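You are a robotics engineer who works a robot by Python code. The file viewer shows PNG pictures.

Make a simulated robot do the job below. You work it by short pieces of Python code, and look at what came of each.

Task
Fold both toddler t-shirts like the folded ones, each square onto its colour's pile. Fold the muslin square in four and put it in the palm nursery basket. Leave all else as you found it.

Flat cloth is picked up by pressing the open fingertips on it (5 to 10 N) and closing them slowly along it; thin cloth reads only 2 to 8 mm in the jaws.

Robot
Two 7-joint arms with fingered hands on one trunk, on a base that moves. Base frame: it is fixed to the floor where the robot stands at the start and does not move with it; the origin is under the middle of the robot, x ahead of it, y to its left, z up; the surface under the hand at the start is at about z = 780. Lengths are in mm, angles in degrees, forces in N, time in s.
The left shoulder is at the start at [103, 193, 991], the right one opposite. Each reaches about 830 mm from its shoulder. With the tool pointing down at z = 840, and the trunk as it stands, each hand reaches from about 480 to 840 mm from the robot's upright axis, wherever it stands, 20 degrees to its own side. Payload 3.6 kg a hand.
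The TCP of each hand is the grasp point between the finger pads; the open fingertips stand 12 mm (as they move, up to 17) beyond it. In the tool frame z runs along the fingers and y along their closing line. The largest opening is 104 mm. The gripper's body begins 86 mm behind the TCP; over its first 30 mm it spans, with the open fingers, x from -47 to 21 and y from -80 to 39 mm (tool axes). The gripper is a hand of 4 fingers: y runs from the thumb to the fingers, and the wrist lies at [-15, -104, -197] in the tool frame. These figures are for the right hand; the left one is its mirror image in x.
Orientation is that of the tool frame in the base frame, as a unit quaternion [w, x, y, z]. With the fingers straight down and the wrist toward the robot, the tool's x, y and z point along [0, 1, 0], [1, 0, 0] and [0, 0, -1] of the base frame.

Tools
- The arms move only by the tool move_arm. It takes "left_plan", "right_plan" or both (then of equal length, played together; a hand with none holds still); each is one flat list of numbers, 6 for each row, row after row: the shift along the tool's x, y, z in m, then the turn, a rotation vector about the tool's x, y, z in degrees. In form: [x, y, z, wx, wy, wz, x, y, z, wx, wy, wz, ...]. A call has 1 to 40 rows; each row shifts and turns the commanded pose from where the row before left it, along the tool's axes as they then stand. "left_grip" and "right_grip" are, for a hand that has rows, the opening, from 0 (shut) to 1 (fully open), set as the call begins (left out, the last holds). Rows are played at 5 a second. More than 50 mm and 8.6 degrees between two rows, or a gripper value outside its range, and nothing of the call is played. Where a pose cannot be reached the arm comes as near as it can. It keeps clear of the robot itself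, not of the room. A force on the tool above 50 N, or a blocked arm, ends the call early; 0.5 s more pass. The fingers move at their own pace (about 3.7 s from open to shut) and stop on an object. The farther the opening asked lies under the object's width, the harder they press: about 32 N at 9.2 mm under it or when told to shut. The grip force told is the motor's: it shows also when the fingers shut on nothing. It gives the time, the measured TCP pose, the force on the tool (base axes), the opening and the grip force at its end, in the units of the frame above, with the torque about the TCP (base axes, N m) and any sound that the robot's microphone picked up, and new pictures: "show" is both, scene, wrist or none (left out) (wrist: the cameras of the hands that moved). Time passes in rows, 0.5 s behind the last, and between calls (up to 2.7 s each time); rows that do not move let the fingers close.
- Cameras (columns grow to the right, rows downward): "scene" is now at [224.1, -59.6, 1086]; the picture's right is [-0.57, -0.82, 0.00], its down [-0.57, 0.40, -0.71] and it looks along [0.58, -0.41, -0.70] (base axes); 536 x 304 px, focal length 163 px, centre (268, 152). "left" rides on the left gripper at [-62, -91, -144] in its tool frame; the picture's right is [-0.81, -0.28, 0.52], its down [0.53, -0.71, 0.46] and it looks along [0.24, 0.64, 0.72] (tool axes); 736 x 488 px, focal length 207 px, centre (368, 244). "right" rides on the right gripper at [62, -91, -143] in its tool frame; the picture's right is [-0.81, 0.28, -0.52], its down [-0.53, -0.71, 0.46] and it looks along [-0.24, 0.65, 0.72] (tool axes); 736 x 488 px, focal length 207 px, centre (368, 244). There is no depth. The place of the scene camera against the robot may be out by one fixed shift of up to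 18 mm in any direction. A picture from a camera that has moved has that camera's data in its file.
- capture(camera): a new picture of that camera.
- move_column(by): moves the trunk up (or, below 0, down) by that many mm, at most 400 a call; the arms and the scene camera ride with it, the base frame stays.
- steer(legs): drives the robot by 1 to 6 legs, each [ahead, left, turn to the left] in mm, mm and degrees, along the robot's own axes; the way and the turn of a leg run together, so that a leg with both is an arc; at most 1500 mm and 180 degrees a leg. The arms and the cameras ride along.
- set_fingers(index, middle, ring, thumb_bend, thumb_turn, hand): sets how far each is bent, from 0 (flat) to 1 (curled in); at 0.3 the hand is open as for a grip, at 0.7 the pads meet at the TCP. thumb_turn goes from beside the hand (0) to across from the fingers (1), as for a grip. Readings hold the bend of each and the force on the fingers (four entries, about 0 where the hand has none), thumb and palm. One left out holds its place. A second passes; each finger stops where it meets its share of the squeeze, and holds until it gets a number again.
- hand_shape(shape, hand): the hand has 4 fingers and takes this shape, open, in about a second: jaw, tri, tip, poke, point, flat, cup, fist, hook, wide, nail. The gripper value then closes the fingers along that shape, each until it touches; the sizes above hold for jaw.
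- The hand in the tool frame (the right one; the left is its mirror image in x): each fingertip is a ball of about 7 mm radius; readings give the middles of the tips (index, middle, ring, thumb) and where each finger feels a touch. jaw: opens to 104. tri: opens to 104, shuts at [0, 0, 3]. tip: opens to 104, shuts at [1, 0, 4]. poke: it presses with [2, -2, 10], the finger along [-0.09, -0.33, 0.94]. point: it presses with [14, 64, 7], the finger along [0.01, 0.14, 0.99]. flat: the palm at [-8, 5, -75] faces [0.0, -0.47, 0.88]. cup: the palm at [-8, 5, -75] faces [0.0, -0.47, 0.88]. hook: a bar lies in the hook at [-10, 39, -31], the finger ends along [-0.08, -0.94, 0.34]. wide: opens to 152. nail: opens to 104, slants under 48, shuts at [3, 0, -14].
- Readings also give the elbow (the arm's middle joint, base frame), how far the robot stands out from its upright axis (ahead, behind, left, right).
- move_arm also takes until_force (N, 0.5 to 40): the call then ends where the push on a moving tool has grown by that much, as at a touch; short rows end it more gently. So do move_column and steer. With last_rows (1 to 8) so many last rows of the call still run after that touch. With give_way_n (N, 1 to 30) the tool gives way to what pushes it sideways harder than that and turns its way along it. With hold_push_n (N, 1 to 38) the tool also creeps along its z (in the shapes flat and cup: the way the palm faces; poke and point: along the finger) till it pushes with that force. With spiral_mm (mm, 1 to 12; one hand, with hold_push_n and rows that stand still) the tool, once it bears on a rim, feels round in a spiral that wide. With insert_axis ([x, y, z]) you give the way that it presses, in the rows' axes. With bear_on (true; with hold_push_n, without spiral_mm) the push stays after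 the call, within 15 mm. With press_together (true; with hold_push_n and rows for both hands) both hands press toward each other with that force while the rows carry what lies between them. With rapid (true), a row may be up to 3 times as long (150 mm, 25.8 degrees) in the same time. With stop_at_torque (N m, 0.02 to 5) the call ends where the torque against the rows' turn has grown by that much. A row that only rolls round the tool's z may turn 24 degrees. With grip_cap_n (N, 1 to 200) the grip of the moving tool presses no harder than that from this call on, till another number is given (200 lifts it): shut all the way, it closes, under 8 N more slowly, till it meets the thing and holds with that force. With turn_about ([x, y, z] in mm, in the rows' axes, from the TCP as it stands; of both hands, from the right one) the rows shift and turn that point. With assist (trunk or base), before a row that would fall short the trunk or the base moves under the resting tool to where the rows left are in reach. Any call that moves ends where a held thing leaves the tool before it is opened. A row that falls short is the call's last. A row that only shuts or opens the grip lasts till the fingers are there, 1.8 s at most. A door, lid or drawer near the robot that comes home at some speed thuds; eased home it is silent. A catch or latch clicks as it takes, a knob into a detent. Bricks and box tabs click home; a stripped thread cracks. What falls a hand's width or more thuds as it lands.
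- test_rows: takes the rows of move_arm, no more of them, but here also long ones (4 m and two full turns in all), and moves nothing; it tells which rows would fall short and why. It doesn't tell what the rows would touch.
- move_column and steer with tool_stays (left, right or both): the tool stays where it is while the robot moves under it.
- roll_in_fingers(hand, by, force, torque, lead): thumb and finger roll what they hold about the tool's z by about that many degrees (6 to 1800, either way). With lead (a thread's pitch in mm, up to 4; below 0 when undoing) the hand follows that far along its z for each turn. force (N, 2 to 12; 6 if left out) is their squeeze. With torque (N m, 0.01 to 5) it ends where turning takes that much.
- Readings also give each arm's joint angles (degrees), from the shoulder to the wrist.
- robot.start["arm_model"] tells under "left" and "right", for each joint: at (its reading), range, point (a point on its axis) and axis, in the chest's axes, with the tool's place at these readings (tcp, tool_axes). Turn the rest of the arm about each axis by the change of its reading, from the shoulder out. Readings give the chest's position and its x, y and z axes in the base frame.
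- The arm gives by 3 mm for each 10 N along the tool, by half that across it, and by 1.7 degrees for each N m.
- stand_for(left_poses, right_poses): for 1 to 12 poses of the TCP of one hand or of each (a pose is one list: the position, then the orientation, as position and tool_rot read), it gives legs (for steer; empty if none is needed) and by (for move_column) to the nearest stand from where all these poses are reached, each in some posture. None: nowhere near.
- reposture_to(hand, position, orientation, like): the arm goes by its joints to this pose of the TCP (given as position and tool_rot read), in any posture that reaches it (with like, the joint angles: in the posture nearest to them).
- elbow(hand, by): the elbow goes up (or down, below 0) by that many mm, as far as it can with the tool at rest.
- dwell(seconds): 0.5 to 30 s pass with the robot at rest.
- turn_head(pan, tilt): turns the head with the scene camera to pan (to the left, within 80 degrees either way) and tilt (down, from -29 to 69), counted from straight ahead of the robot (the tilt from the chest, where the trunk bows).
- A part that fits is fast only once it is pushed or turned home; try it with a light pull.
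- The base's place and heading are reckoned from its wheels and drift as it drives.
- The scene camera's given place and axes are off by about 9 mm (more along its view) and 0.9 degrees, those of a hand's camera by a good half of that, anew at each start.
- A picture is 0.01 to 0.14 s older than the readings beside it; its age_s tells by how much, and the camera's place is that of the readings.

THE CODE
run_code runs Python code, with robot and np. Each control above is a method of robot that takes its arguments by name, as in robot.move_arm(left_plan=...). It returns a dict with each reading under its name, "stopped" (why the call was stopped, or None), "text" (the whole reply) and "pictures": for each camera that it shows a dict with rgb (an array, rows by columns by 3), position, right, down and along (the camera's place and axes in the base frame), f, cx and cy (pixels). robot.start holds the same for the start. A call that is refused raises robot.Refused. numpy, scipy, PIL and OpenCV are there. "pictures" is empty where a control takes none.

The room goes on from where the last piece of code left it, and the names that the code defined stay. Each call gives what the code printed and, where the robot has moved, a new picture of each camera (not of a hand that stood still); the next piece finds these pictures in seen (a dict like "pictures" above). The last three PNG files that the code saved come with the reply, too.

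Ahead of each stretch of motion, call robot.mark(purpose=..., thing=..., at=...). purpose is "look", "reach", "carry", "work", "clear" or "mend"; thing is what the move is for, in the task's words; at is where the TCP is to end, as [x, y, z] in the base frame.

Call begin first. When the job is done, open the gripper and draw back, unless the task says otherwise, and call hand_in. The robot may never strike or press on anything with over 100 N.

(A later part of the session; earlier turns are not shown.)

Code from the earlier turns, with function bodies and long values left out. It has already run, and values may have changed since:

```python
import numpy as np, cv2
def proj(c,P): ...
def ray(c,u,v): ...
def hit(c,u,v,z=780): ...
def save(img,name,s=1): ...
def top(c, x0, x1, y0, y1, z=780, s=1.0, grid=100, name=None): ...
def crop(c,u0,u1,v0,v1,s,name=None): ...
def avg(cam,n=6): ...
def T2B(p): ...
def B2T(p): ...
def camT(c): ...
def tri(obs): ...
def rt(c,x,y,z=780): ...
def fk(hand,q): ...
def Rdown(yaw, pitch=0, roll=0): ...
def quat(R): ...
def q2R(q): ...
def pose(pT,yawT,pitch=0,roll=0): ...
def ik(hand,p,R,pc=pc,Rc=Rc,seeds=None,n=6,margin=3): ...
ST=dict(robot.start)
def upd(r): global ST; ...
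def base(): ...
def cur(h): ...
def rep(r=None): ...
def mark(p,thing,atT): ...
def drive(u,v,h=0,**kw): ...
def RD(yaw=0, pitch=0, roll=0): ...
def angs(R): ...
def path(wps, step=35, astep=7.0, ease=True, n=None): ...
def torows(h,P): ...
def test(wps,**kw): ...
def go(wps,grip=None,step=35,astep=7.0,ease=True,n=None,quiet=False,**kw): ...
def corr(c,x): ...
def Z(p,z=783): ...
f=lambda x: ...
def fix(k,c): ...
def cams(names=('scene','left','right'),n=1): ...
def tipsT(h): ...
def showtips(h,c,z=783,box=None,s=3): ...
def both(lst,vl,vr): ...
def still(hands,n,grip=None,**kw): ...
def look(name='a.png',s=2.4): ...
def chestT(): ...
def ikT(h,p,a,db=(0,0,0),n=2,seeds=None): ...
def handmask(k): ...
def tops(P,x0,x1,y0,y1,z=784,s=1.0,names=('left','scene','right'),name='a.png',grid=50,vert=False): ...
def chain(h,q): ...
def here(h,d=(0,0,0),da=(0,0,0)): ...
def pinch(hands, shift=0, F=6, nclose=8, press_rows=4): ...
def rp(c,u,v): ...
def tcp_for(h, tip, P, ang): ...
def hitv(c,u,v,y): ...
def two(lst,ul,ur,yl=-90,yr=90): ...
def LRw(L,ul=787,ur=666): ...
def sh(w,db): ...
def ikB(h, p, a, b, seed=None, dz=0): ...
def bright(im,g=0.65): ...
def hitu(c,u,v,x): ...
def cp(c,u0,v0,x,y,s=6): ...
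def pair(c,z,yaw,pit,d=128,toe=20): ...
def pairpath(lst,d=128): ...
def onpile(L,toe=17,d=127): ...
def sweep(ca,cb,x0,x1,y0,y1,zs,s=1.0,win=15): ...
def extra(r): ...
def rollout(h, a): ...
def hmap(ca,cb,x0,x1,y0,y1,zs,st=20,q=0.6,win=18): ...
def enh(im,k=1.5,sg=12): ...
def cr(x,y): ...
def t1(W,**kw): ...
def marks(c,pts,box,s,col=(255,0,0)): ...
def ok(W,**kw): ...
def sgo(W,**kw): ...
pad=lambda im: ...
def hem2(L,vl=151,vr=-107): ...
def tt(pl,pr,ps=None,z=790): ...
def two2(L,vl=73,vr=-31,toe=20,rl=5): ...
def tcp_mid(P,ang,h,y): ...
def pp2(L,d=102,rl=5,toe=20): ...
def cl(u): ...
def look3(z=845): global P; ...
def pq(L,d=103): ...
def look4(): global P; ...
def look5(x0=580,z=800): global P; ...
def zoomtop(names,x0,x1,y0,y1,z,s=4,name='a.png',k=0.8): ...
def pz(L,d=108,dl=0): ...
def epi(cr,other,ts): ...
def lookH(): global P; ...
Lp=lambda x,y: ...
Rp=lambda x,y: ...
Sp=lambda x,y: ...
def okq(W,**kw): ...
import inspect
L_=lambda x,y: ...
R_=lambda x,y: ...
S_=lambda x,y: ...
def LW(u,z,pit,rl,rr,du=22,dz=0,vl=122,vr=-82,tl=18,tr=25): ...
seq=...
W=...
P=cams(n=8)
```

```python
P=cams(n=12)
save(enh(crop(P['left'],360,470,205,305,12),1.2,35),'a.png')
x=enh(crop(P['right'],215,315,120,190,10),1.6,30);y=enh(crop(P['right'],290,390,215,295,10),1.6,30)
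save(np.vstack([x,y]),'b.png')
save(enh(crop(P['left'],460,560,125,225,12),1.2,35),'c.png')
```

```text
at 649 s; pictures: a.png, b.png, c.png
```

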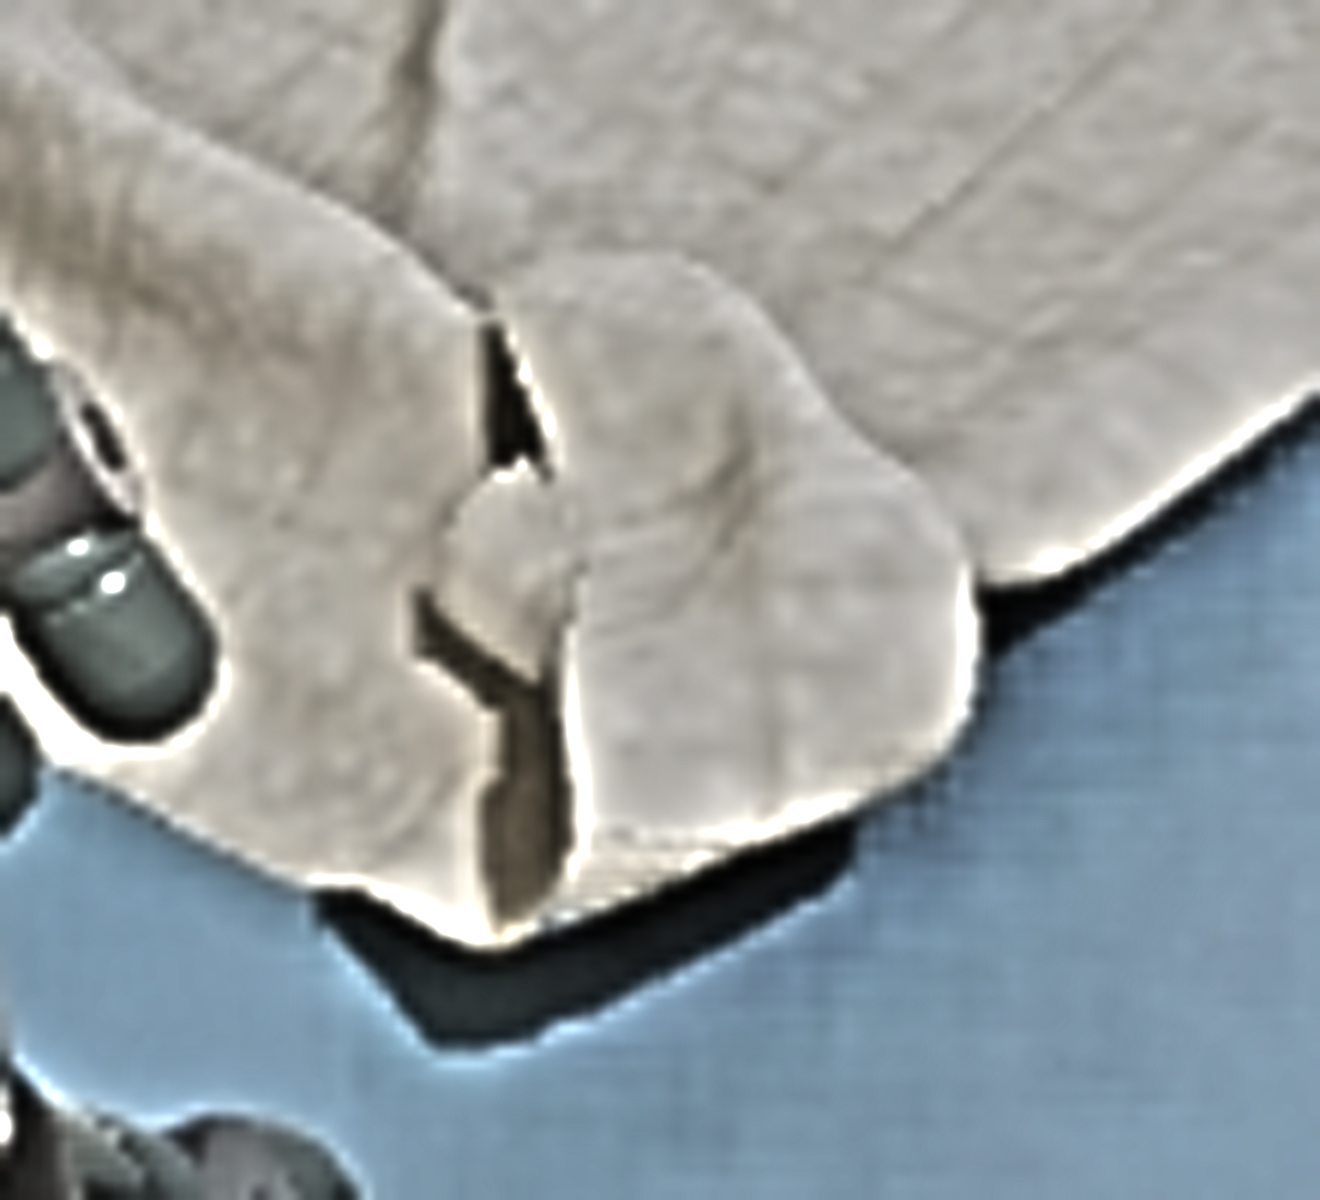

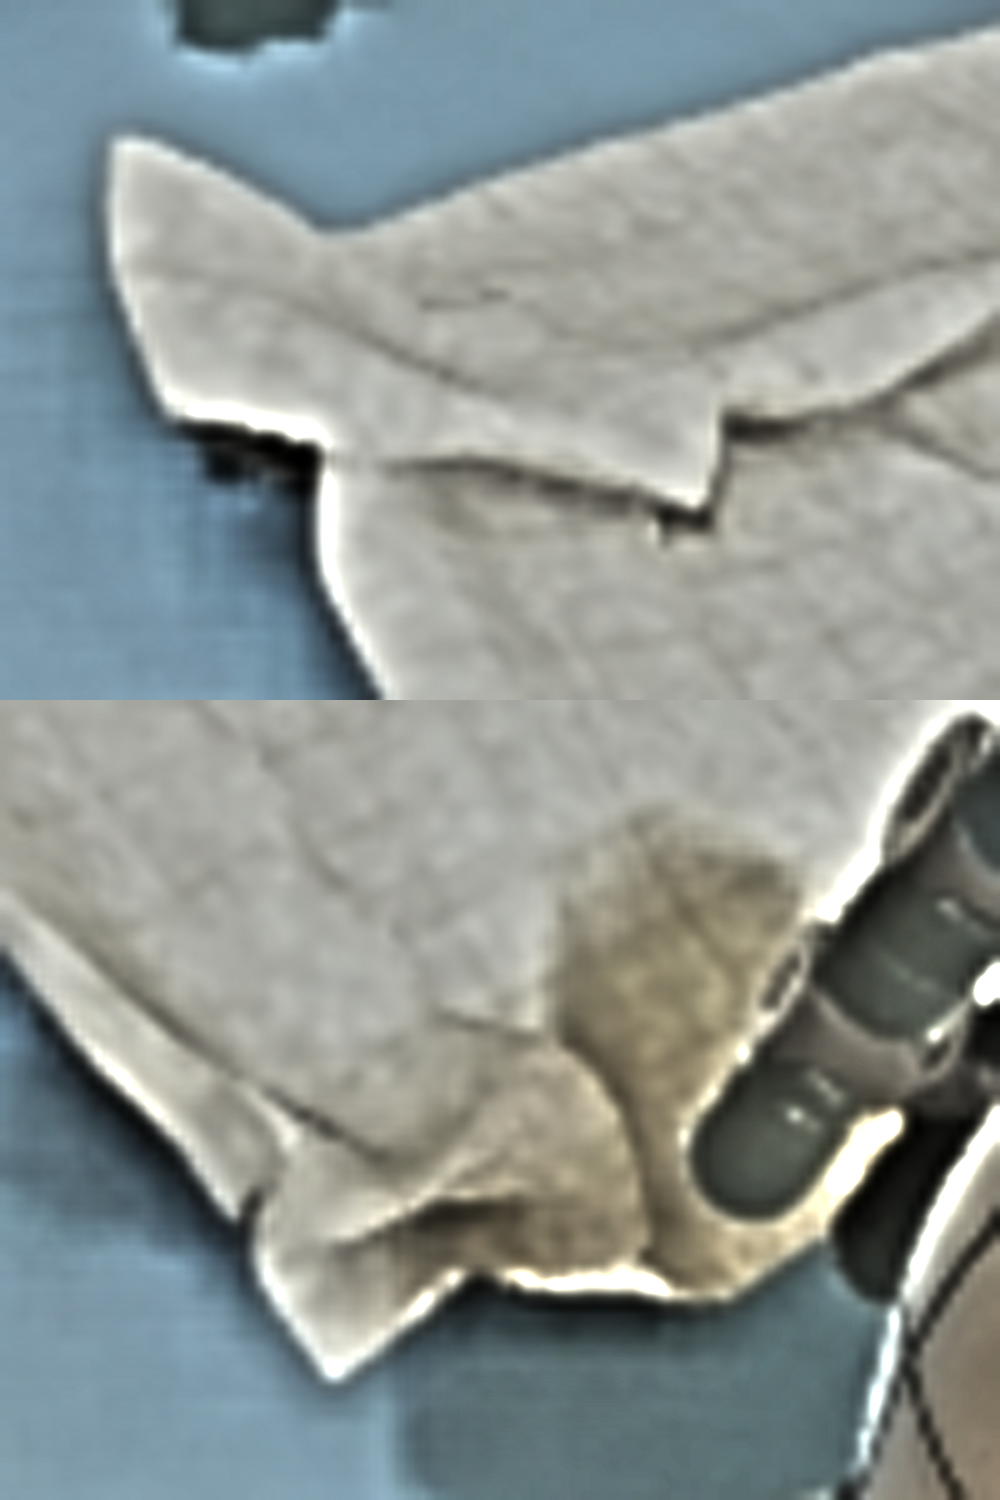

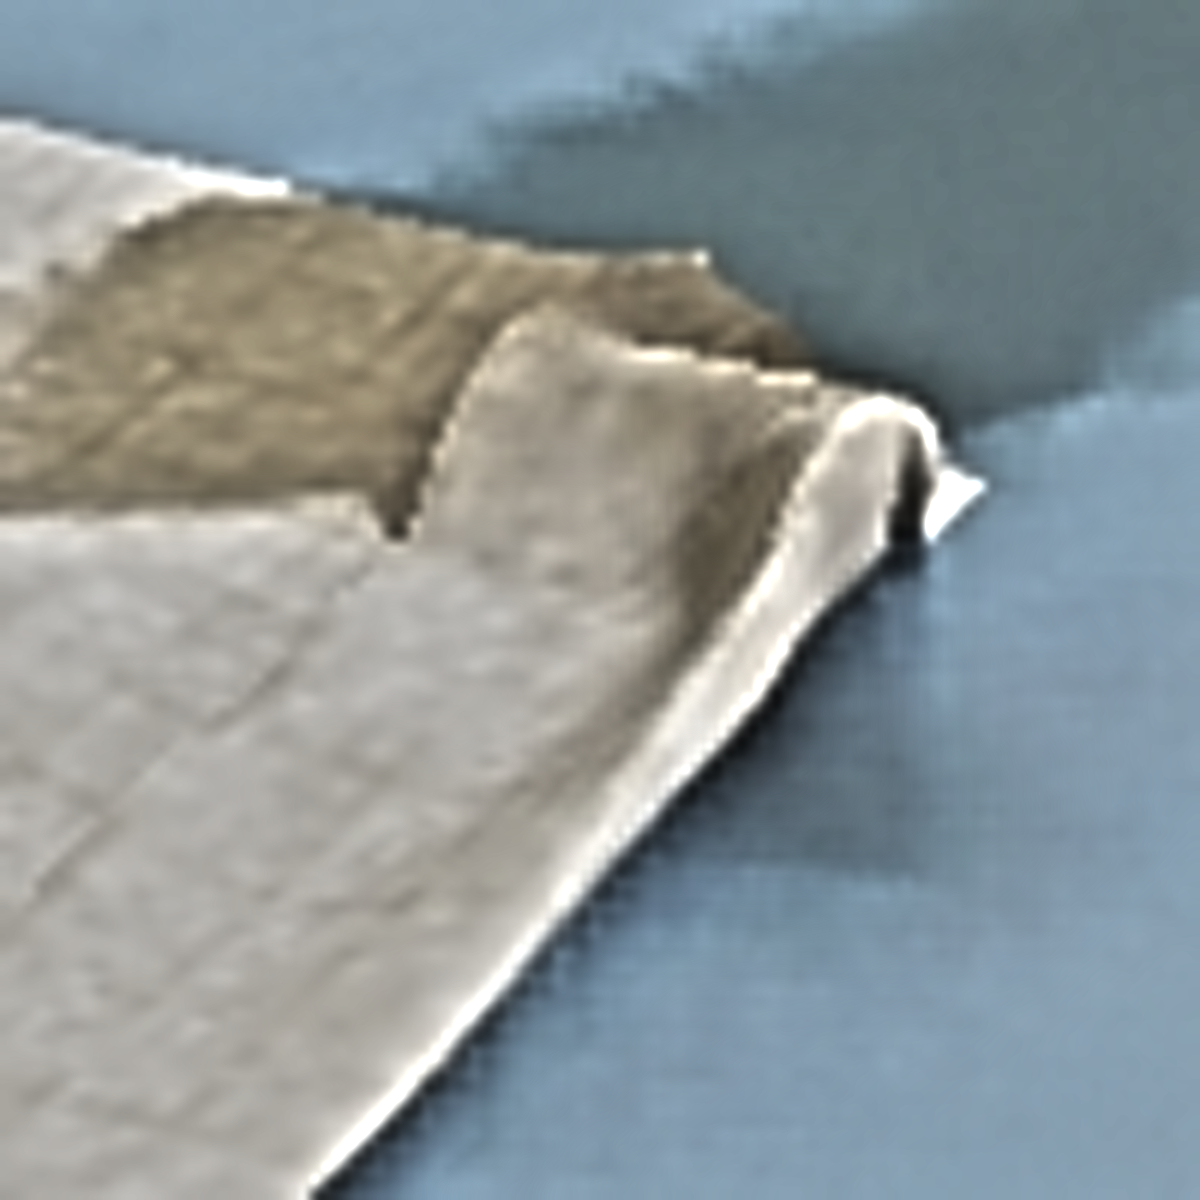

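```python
La=lambda x,y:cp(P['left'],360,205,x,y,12)
Lc=lambda x,y:cp(P['left'],460,125,x,y,12)
Ra=lambda x,y:cp(P['right'],215,120,x,y,10)
Rb=lambda x,y:cp(P['right'],290,215,x,y-700,10)
Sc=lambda x,y:cp(P['scene'],195,110,x,y,10)
print('Lcorner',tri([La(495,300),Ra(722,380),Sc(565,548)]),tri([La(495,300),Sc(565,548)]))
print('Lkink',tri([La(670,255),Ra(700,505),Sc(625,600)]),tri([La(670,255),Ra(700,505)]))
print('Lpeak',tri([La(580,850),Ra(120,135)]),tri([La(580,850),Ra(120,135),Sc(340,715)]))
print('Lnear',tri([La(965,700),Ra(165,410),Sc(470,792)]))
print('Lnotch',tri([La(980,585),Ra(328,445),Sc(540,755)]))
print('Llump',tri([La(440,570),Sc(445,620)]))
print('Rcorner',tri([Lc(545,310),Rb(620,1110),Sc(1225,652)]),tri([Lc(545,310),Rb(560,1040)]),tri([Lc(545,310),Sc(1225,652)]))
print('Rtip',tri([Lc(985,485),Rb(335,1380),Sc(1265,838)]))
print('Rtop',tri([Lc(885,400),Rb(255,1245),Sc(1215,770)]))
print('Rhem',tri([Lc(385,560),Rb(440,1015)]))
print('Redge',tri([Lc(705,258),Sc(1312,695)]))
im=hmap(P['left'],P['right'],440,600,-140,190,np.arange(778,826,1.5),2.0,9,0.3) if False else None
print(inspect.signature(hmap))
for k in('left','right','scene'):print(k,np.round(P[k]['position']))
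```

```text
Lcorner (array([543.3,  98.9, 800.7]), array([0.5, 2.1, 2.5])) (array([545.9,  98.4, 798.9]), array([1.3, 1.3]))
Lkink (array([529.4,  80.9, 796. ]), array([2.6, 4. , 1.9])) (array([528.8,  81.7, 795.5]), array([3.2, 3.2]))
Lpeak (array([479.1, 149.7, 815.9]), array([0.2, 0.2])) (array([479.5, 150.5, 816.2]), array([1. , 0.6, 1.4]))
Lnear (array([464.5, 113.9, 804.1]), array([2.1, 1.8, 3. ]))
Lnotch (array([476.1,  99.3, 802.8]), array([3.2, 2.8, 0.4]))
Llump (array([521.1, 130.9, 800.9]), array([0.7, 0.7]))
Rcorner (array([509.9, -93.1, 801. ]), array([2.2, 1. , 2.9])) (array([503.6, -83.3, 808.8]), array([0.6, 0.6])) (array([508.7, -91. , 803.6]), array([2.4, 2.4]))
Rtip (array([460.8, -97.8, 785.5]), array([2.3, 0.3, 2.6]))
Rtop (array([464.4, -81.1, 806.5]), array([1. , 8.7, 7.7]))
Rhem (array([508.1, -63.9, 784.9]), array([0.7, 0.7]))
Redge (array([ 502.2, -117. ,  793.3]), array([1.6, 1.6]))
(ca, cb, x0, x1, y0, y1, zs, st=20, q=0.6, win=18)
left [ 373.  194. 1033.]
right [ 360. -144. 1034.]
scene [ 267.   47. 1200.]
at 649 s; pictures: none, as the robot has not moved
```

```python
hmap(P['left'],P['right'],490,600,60,160,np.arange(778,822,1.0),st=10,q=0.4,win=12)
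hmap(P['left'],P['scene'],490,600,60,160,np.arange(778,822,1.0),st=10,q=0.4,win=14)
zoomtop(('left','scene','right'),450,610,50,180,798,s=4.5,k=1.5)
```

```text
      150  140  130  120  110  100   90   80   70
 590  820  819  815  794  797  798  797  786  787
 580  816  815  797  794  798  796  786  785  788
 570    .  813  812  793  795  793    .  787  789
 560  806  782  810  794  795  792  791  791  785
 550  804  804  806    .  813  809  810  782  794
 540  800  801    .  811  811    .  803  802  795
 530  819  801  793    .  800    .  803    .    .
 520  819  781  792    .  785    .  800    .  787
 510  812  784  783  783  787  789  789  800  786
 500  813  788  785  804  805  807  803    .  788
      150  140  130  120  110  100   90   80   70
 590    .    .  796  795  801  801  792  794  798
 580    .    .  794  795  801  798  795  796  795
 570    .    .  797  795  800  797  796  795  794
 560  779  779  789  797  798  797  796  799  784
 550    .  781  789  800  801  798  798  806  787
 540    .  787  792    .    .    .  802    .    .
 530  786  790  789  784    .    .  802  799  821
 520    .  791  789  793    .    .  806  803  800
 510  778    .    .    .    .  810  808  805  788
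 500  780  812    .  809  813  813  810    .  790
at 649 s; pictures: a.png
```

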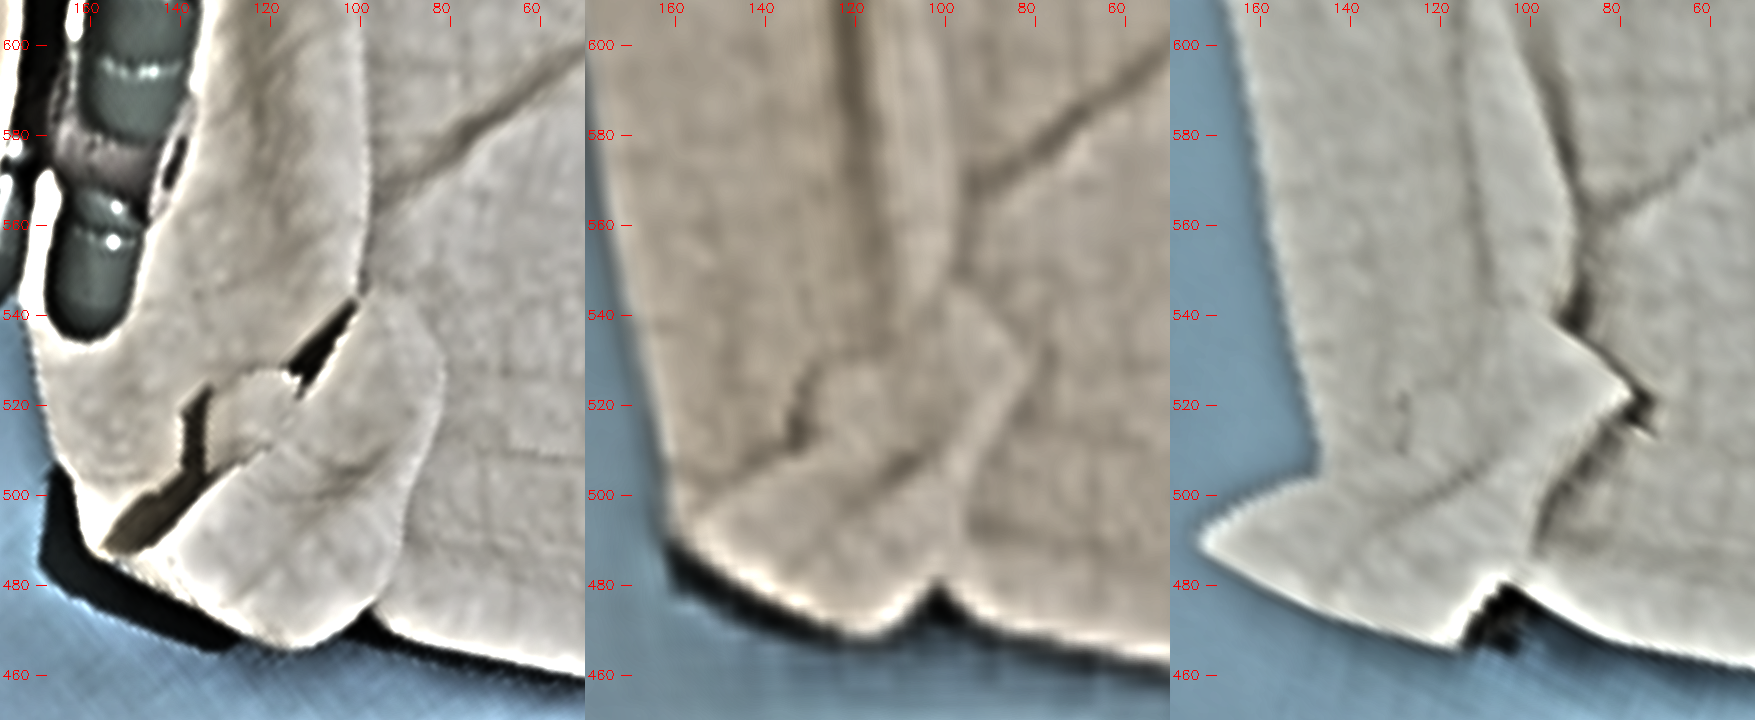

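```python
print(ST['left_fingertips'],ST['right_fingertips'])
aL=(-78,-12,0);aR=(3,-6,0)
pl=tcp_for('left',3,(522,107,804),aL);pr=tcp_for('right',3,(484,-85,798),aR)
for h,p,a in(('left',pl,aL),('right',pr,aR)):
    print(h,np.round(p,1),(np.array(p)[:3]+np.array(ST[h+'_fingertips'])@RD(*a).T).round())
W={'left':[[500,140,875,-55,-6,-4],list(np.array(pl)[:3]+[0,0,40])+list(aL),list(np.array(pl)[:3])+list(aL)],
   'right':[[480,-110,870,14,-4,4],list(np.array(pr)[:3]+[0,0,40])+list(aR),list(np.array(pr)[:3])+list(aR)]}
print(ok(W,step=15))
```

```text
[[-6.5, 23.0, 3.7], [11.5, 22.3, 3.6], [27.2, 22.2, -0.1], [-0.2, -24.9, 2.9]] [[5.5, 23.5, 3.8], [-10.7, 22.8, 2.8], [-27.3, 23.6, 0.6], [-0.5, -23.9, 3.0]]
left [527.4  82.6 801.7 -78.  -12.    0. ] [[526.  60. 793.]
 [543.  64. 794.]
 [559.  67. 797.]
 [522. 107. 804.]]
right [508.  -83.2 798.5   3.   -6.    0. ] [[ 531.  -77.  792.]
 [ 531.  -93.  793.]
 [ 533. -109.  795.]
 [ 484.  -85.  798.]]
True
at 649 s; pictures: scene
```

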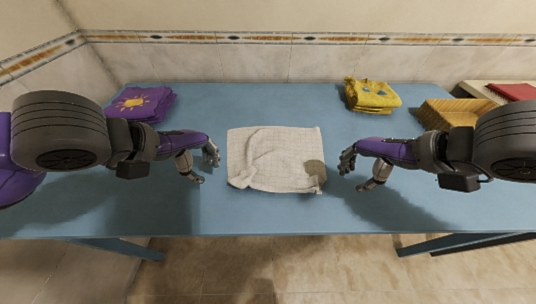

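```python
pl=tcp_for('left',3,(523,104,804),aL);pr=tcp_for('right',3,(484,-85,798.5),aR)
W={'left':[[500,140,875,-55,-6,-4],list(np.array(pl)[:3]+[0,0,40])+list(aL),list(np.array(pl)[:3])+list(aL)],
   'right':[[480,-110,870,14,-4,4],list(np.array(pr)[:3]+[0,0,40])+list(aR),list(np.array(pr)[:3])+list(aR)]}
mark('reach','muslin square (near corners)',pr[:3])
sgo(W,step=15)
P=cams(n=8)
print(tipsT('left').round(),tipsT('right').round())
save(np.hstack([enh(crop(P['left'],320,450,220,340,7),1.2,30),enh(crop(P['right'],290,420,220,340,7),1.2,30)]),'a.png')
save(enh(crop(P['scene'],205,345,130,210,10),0.9,25),'c.png')
```

```text
l [528.6  79.  802.3] ang [-78. -12.  -0.] F [ 0.9 -0.4 -0.1] w 32.1 gf 0.0 ff [0.0, 0.0, 0.1, 0.0, 0.1, 0.1]
r [508.  -83.2 798.9] ang [ 3. -6.  0.] F [ 0.3 -0.3  0.1] w 31.9 gf 0.0 ff [0.0, 0.0, 0.1, 0.1, 0.1, 0.0]
t 652.8 base [58.1 33.4  0. ] chest [ 119.   33. 1127.]
[[527.  56. 794.]
 [544.  61. 794.]
 [560.  63. 798.]
 [523. 103. 805.]] [[ 531.  -77.  793.]
 [ 531.  -93.  794.]
 [ 533. -109.  796.]
 [ 484.  -85.  799.]]
at 653 s; pictures: scene, right, left, a.png, c.png
```

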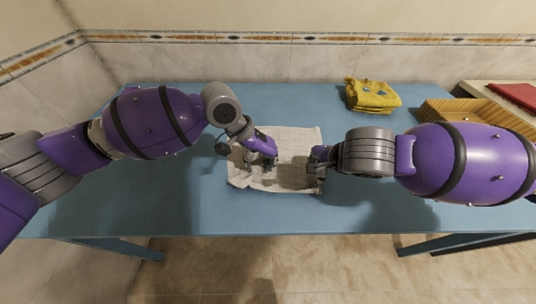

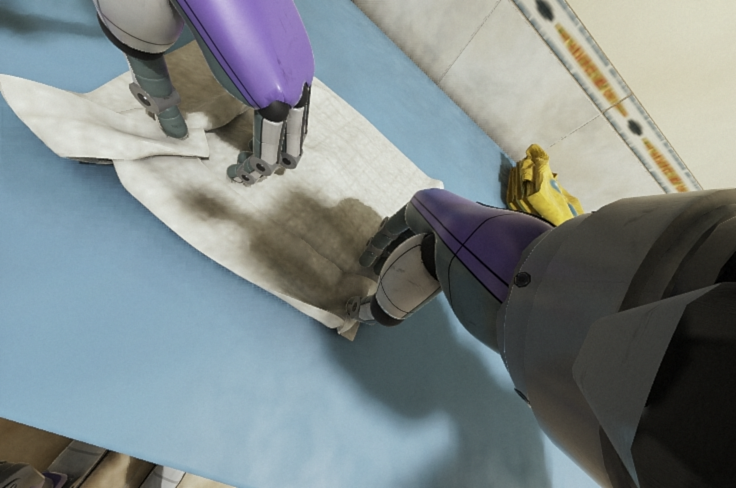

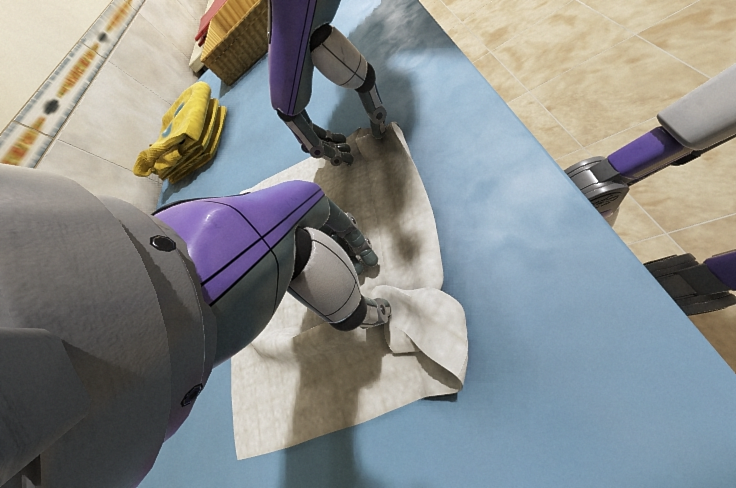

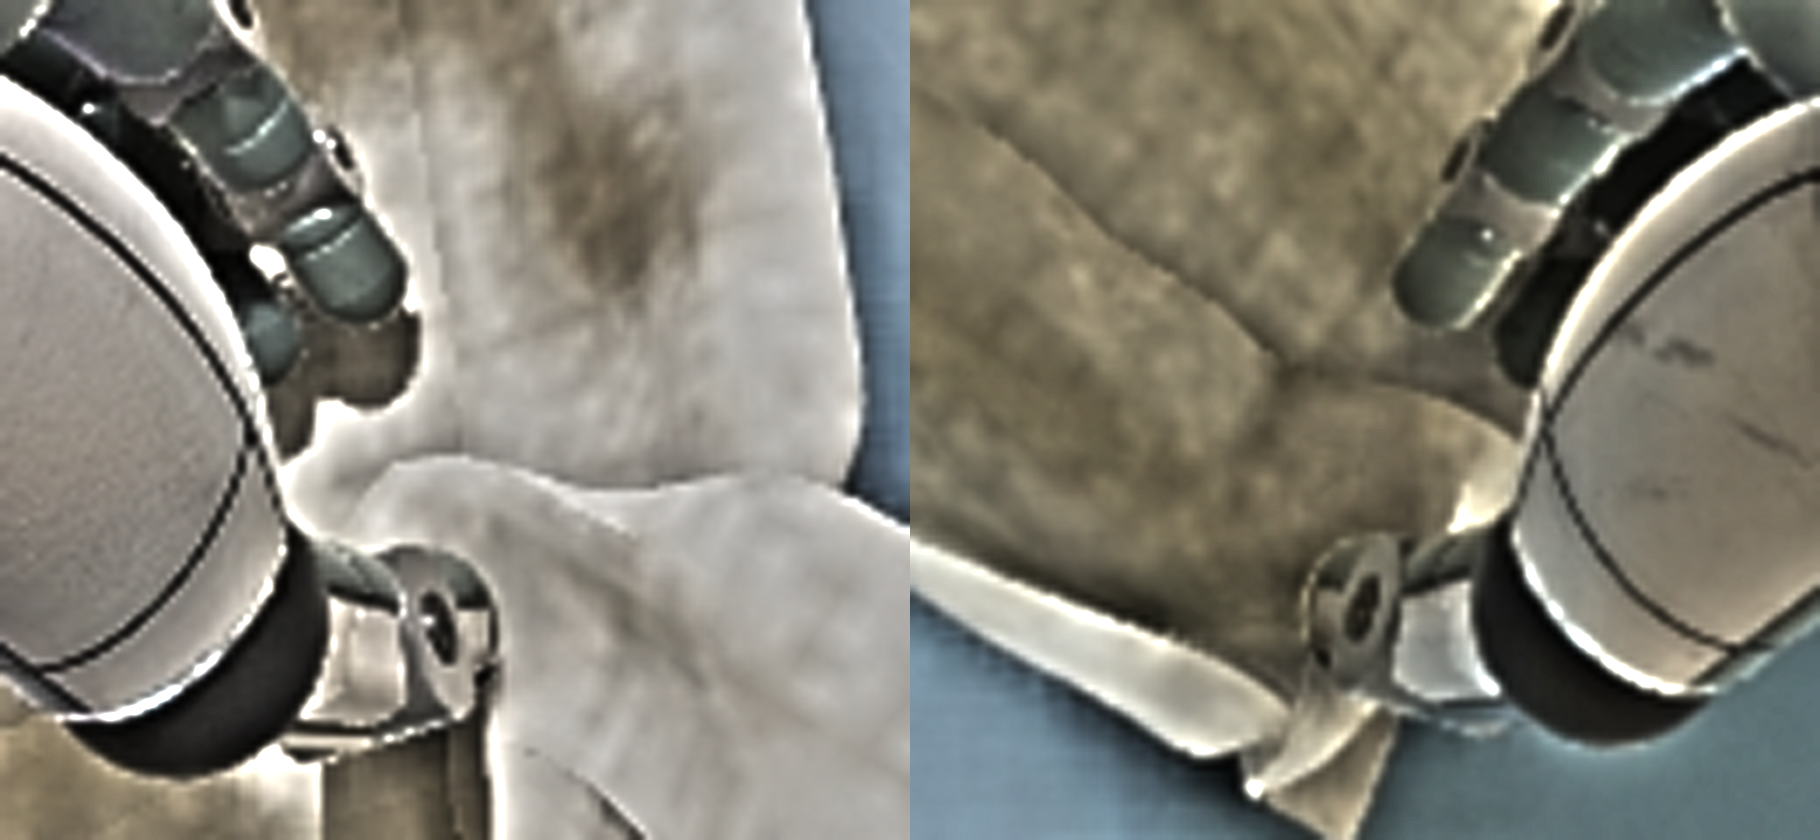

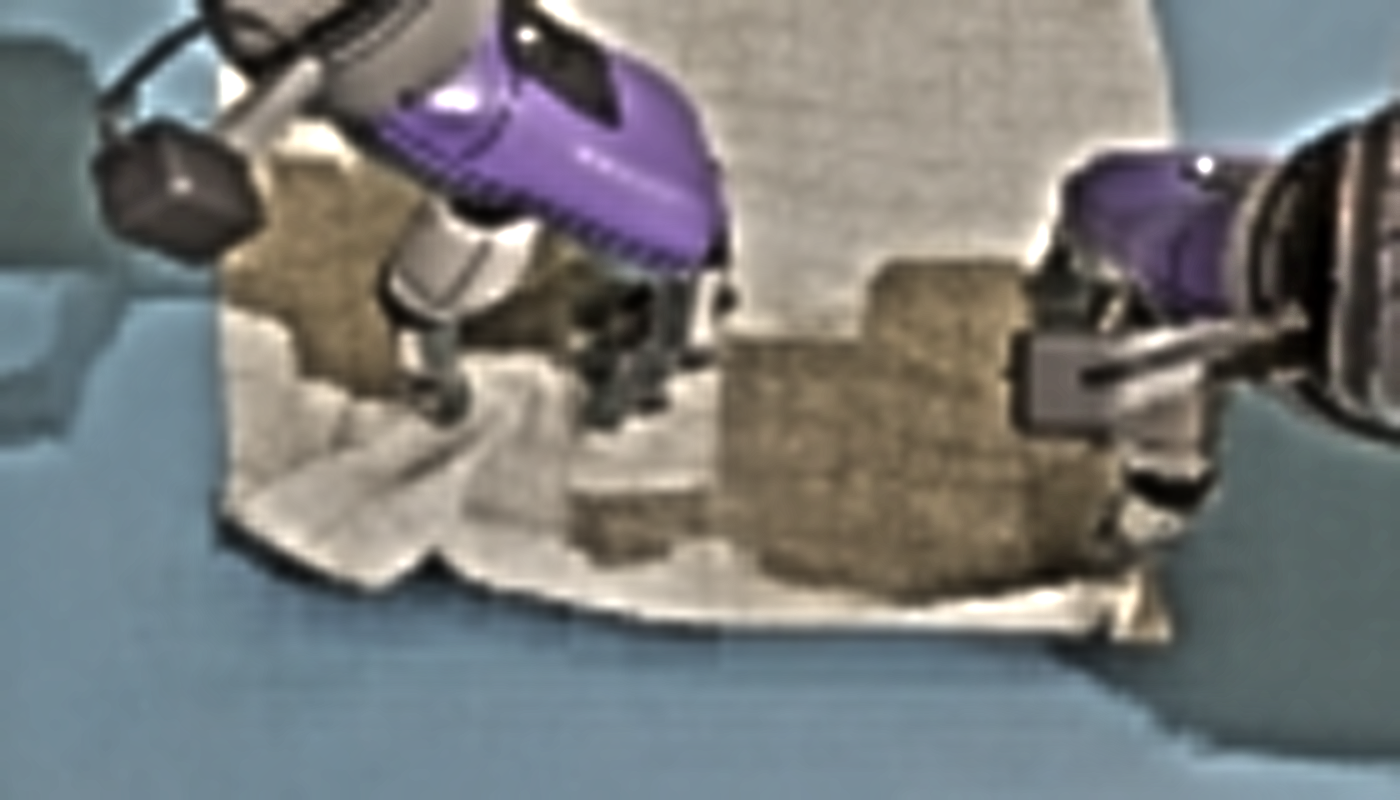

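```python
aL_=[0,-0.0025,0,0,0,0]*4+[0.0]*18
aR_=[0,-0.003,0,0,0,0]*4+[0.0]*18
r=robot.move_arm(left_plan=aL_,right_plan=aR_,left_grip=0,right_grip=0);rep(r)
mark('work','muslin square (open out the near hem)',(480,-92,830))
sgo({'left':[[520,98,825,-70,-10,-2],[500,115,842,-55,-6,-5]],'right':[[492,-87,818,5,-6,2],[480,-92,832,10,-5,4]]},step=10)
P=cams(n=6)
save(np.hstack([enh(crop(P['left'],300,500,130,400,4),1.2,30),enh(crop(P['right'],100,420,70,340,4),1.2,30)]),'a.png')
save(enh(crop(P['scene'],205,345,115,210,10),0.9,25),'c.png')
```

```text
l [526.3  88.9 804. ] ang [-78. -12.  -0.] F [ 0.6 -0.3 -0.1] w 0.0 gf 21.8 ff [0.0, 0.0, 0.0, 0.0, 0.0, 0.1]
r [495.9 -84.  800.1] ang [ 3. -6.  0.] F [ 0.5 -0.2  0.6] w 0.0 gf 27.9 ff [0.1, 0.0, 0.0, 0.0, 0.1, 0.0]
t 654.7 base [58.1 33.4  0. ] chest [ 119.   33. 1127.]
l [500.3 114.8 842. ] ang [-55.  -6.  -5.] F [ 0.7 -0.5 -0.3] w 0.0 gf 3.3 ff [0.0, 0.0, 0.1, 0.0, 0.0, 0.1]
r [480.1 -91.1 831.9] ang [10. -5.  4.] F [ 0.2 -0.1  0.1] w 0.0 gf 32.0 ff [0.1, 0.0, 0.0, 0.0, 0.0, 0.0]
t 657.2 base [58.2 33.3  0. ] chest [ 119.   33. 1128.]
at 657 s; pictures: scene, right, left, c.png
```

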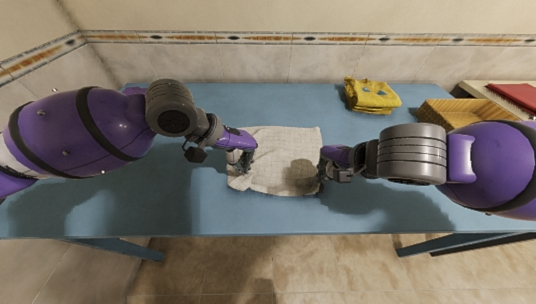

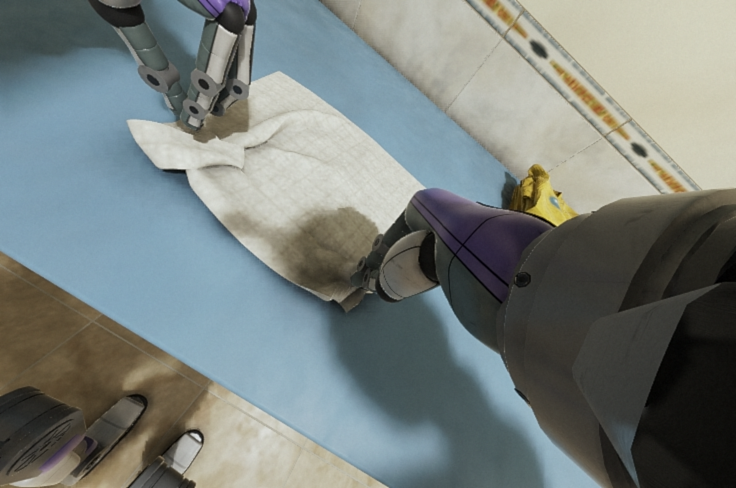

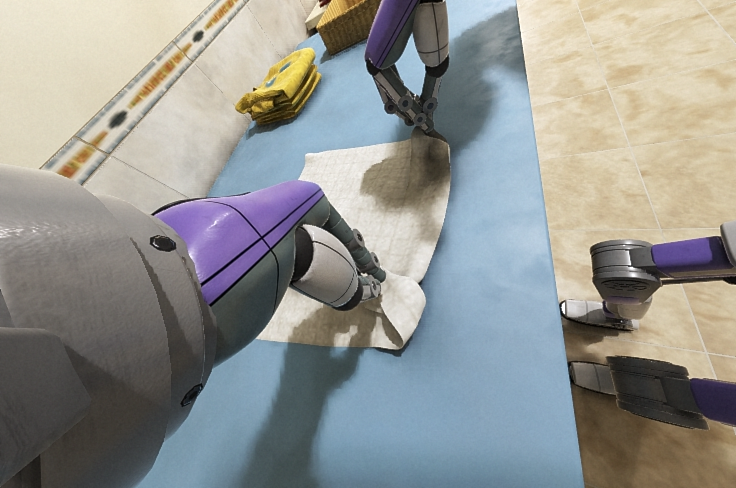

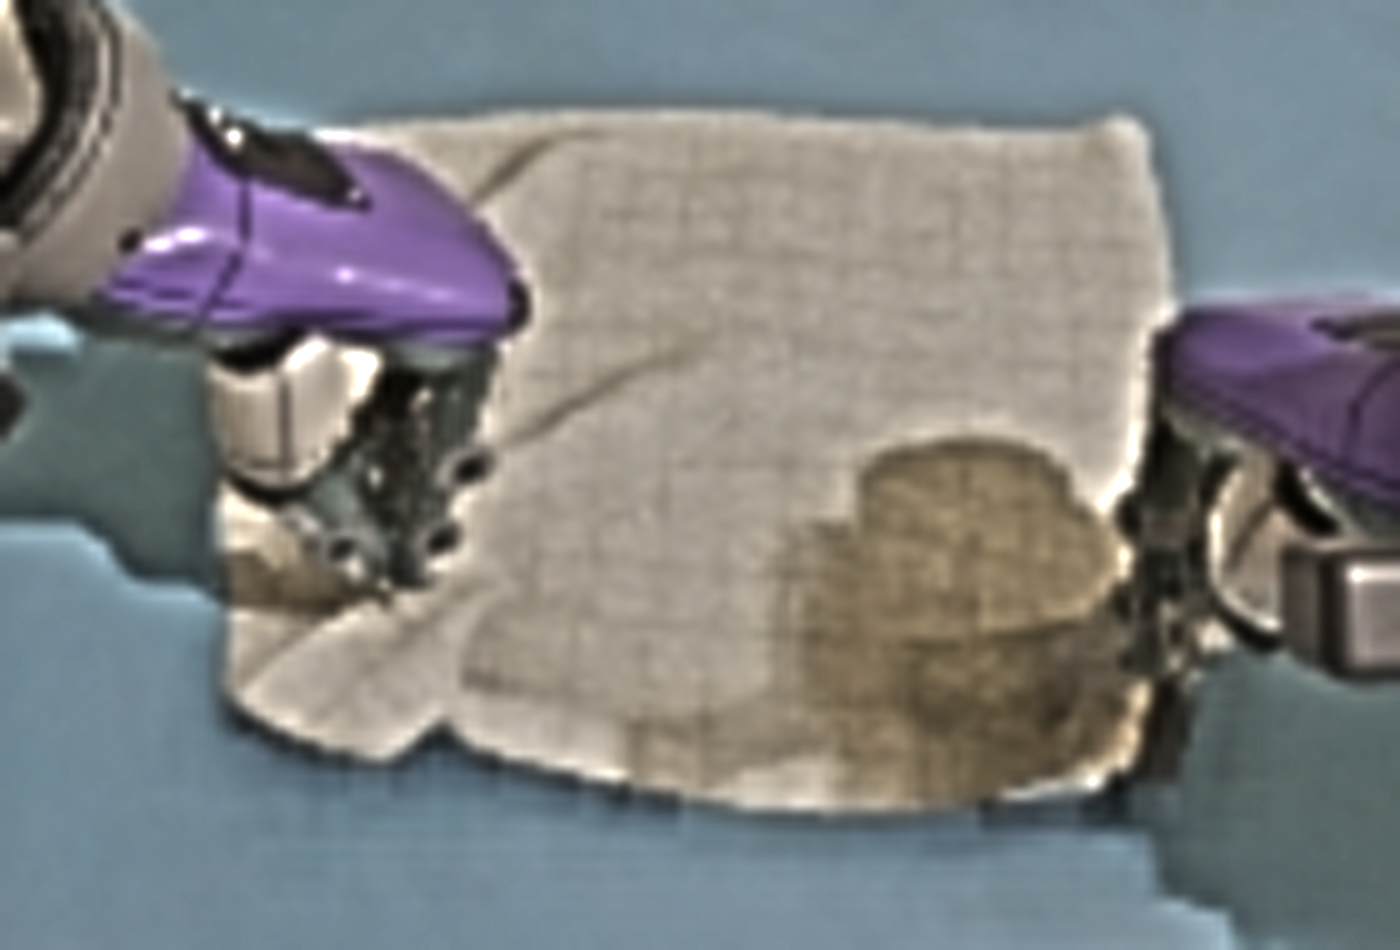

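```python
P=cams(n=10)
save(enh(crop(P['right'],115,295,60,200,9),1.4,30),'a.png')
save(np.hstack([enh(crop(P['left'],345,445,240,360,8),1.4,30),enh(crop(P['left'],370,470,80,200,8),1.4,30)]),'b.png')
print(ST['left_fingertips'],ST['right_fingertips'])
print({k:v for k,v in ST.items() if 'left' in k and 'joint' not in k})
```

```text
[[-7.5, 4.4, 4.4], [11.4, 2.7, 3.5], [26.9, 4.2, 0.2], [0.5, -4.0, 2.7]] [[5.6, -1.1, 2.8], [-10.0, 3.7, 4.2], [-26.2, 0.1, 0.7], [-2.1, 2.2, 1.2]]
{'left_position': [473.3, -198.7, 842.0], 'left_tool_rot': [-0.052, 0.998, -0.007, -0.04], 'left_contact_force': [0.3, -0.8, -0.3], 'left_moment': [0.08, 0.05, -0.03], 'left_gripper_width': 0.0, 'left_finger_force': 3.3, 'left_shape': 'jaw', 'left_bend': [0.69, 0.71, 0.71, 0.71, 1.0], 'left_finger forces': [0.0, 0.0, 0.1, 0.0, 0.0, 0.1], 'left_fingertips': [[-7.5, 4.4, 4.4], [11.4, 2.7, 3.5], [26.9, 4.2, 0.2], [0.5, -4.0, 2.7]], 'left_elbow': [534.0, 172.0, 1024.0], 'trunk travel left (down, up)': [-349.0, 187.0], 'stopped in row 6 (left hand)': "the force on the tool changed by as much as was asked; the commanded pose now lies on the row's line, as far along as the tool got", 'left_mean force': [0.29, -0.56, -0.04], 'stopped in row 9 (left hand)': "the force on the tool changed by as much as was asked; the commanded pose now lies on the row's line, as far along as the tool got", 'left hand out of reach, approached as far as the arm can': "row 9 (row 9: the arm would meet the robot's body; short by 13.0 mm and 5.0 degrees)", 'stopped in row 3 (left hand)': 'the held thing left the tool; the commanded pose is now the measured one', 'stopped in row 4 (left hand)': "the force on the tool changed by as much as was asked; the commanded pose now lies on the row's line, as far along as the tool got", 'stopped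 in row 10 (left hand)': "the force on the tool changed by as much as was asked; the commanded pose now lies on the row's line, as far along as the tool got", 'stopped in row 8 (left hand)': "the force on the tool changed by as much as was asked; the commanded pose now lies on the row's line, as far along as the tool got"}
at 657 s; pictures: a.png, b.png
```

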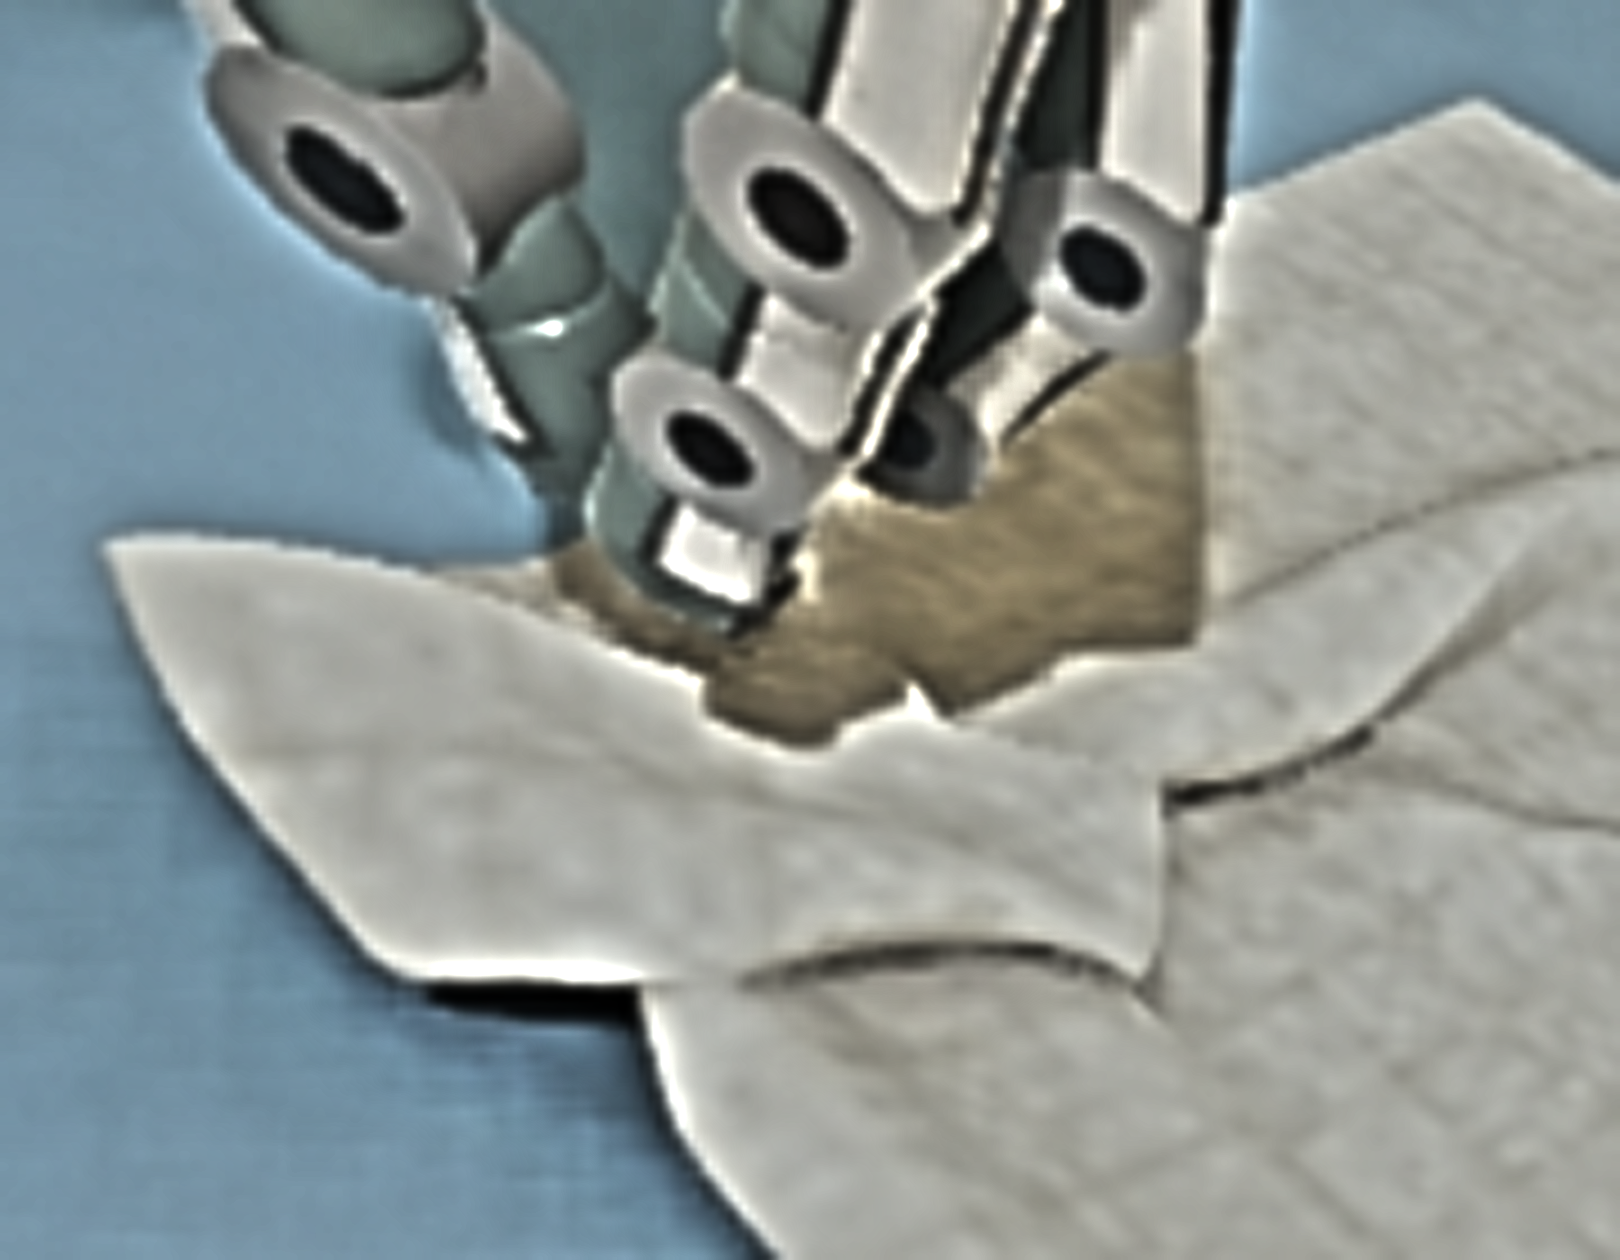

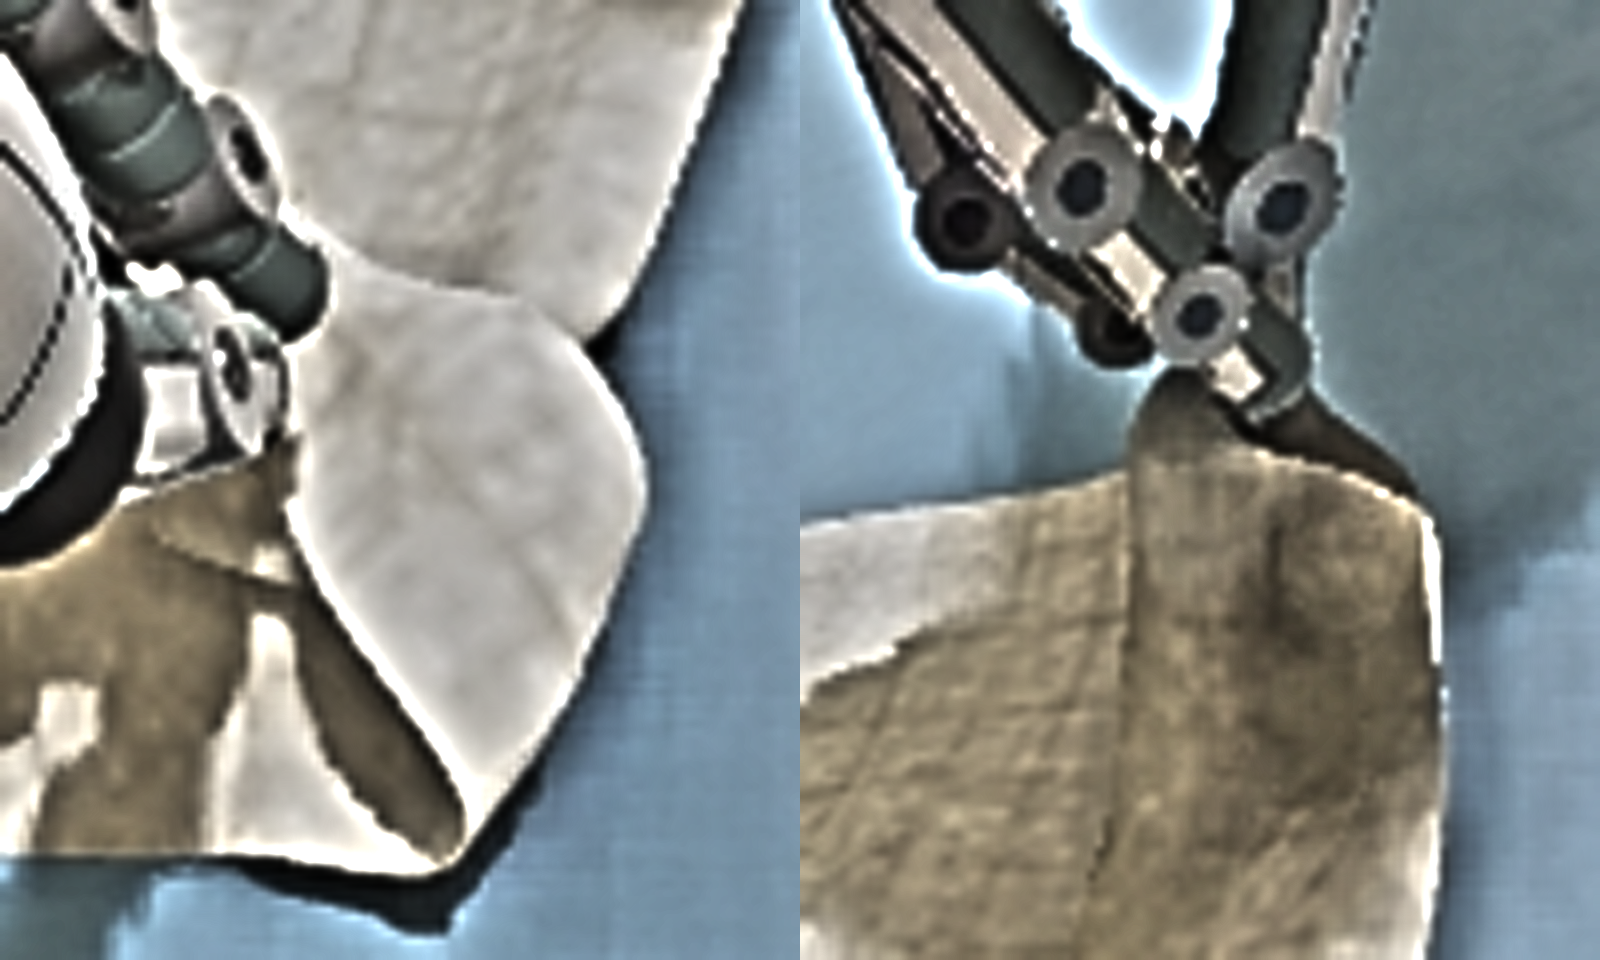

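```python
save(np.hstack([enh(crop(P['right'],300,400,240,330,9),1.6,30),enh(crop(P['scene'],295,345,160,205,18),1.2,30)]),'a.png')
for q in [(495,-88,828),(509,-92,802),(480,-91,832)]:
    print(q,((proj(P['left'],q)[0]-[370,80])*8+[800,0]).round(),((proj(P['right'],q)[0]-[300,240])*9).round(),((proj(P['scene'],q)[0]-[295,160])*18+[900,0]).round())
zoomtop(('left','scene','right'),440,610,40,190,795,s=4,k=1.5,name='b.png')
```

```text
(495, -88, 828) [1128.  396.] [660. 258.] [1331.  276.]
(509, -92, 802) [1091.  528.] [638. 264.] [1299.  286.]
(480, -91, 832) [1221.  336.] [635. 378.] [1379.  353.]
at 657 s; pictures: a.png, b.png
```

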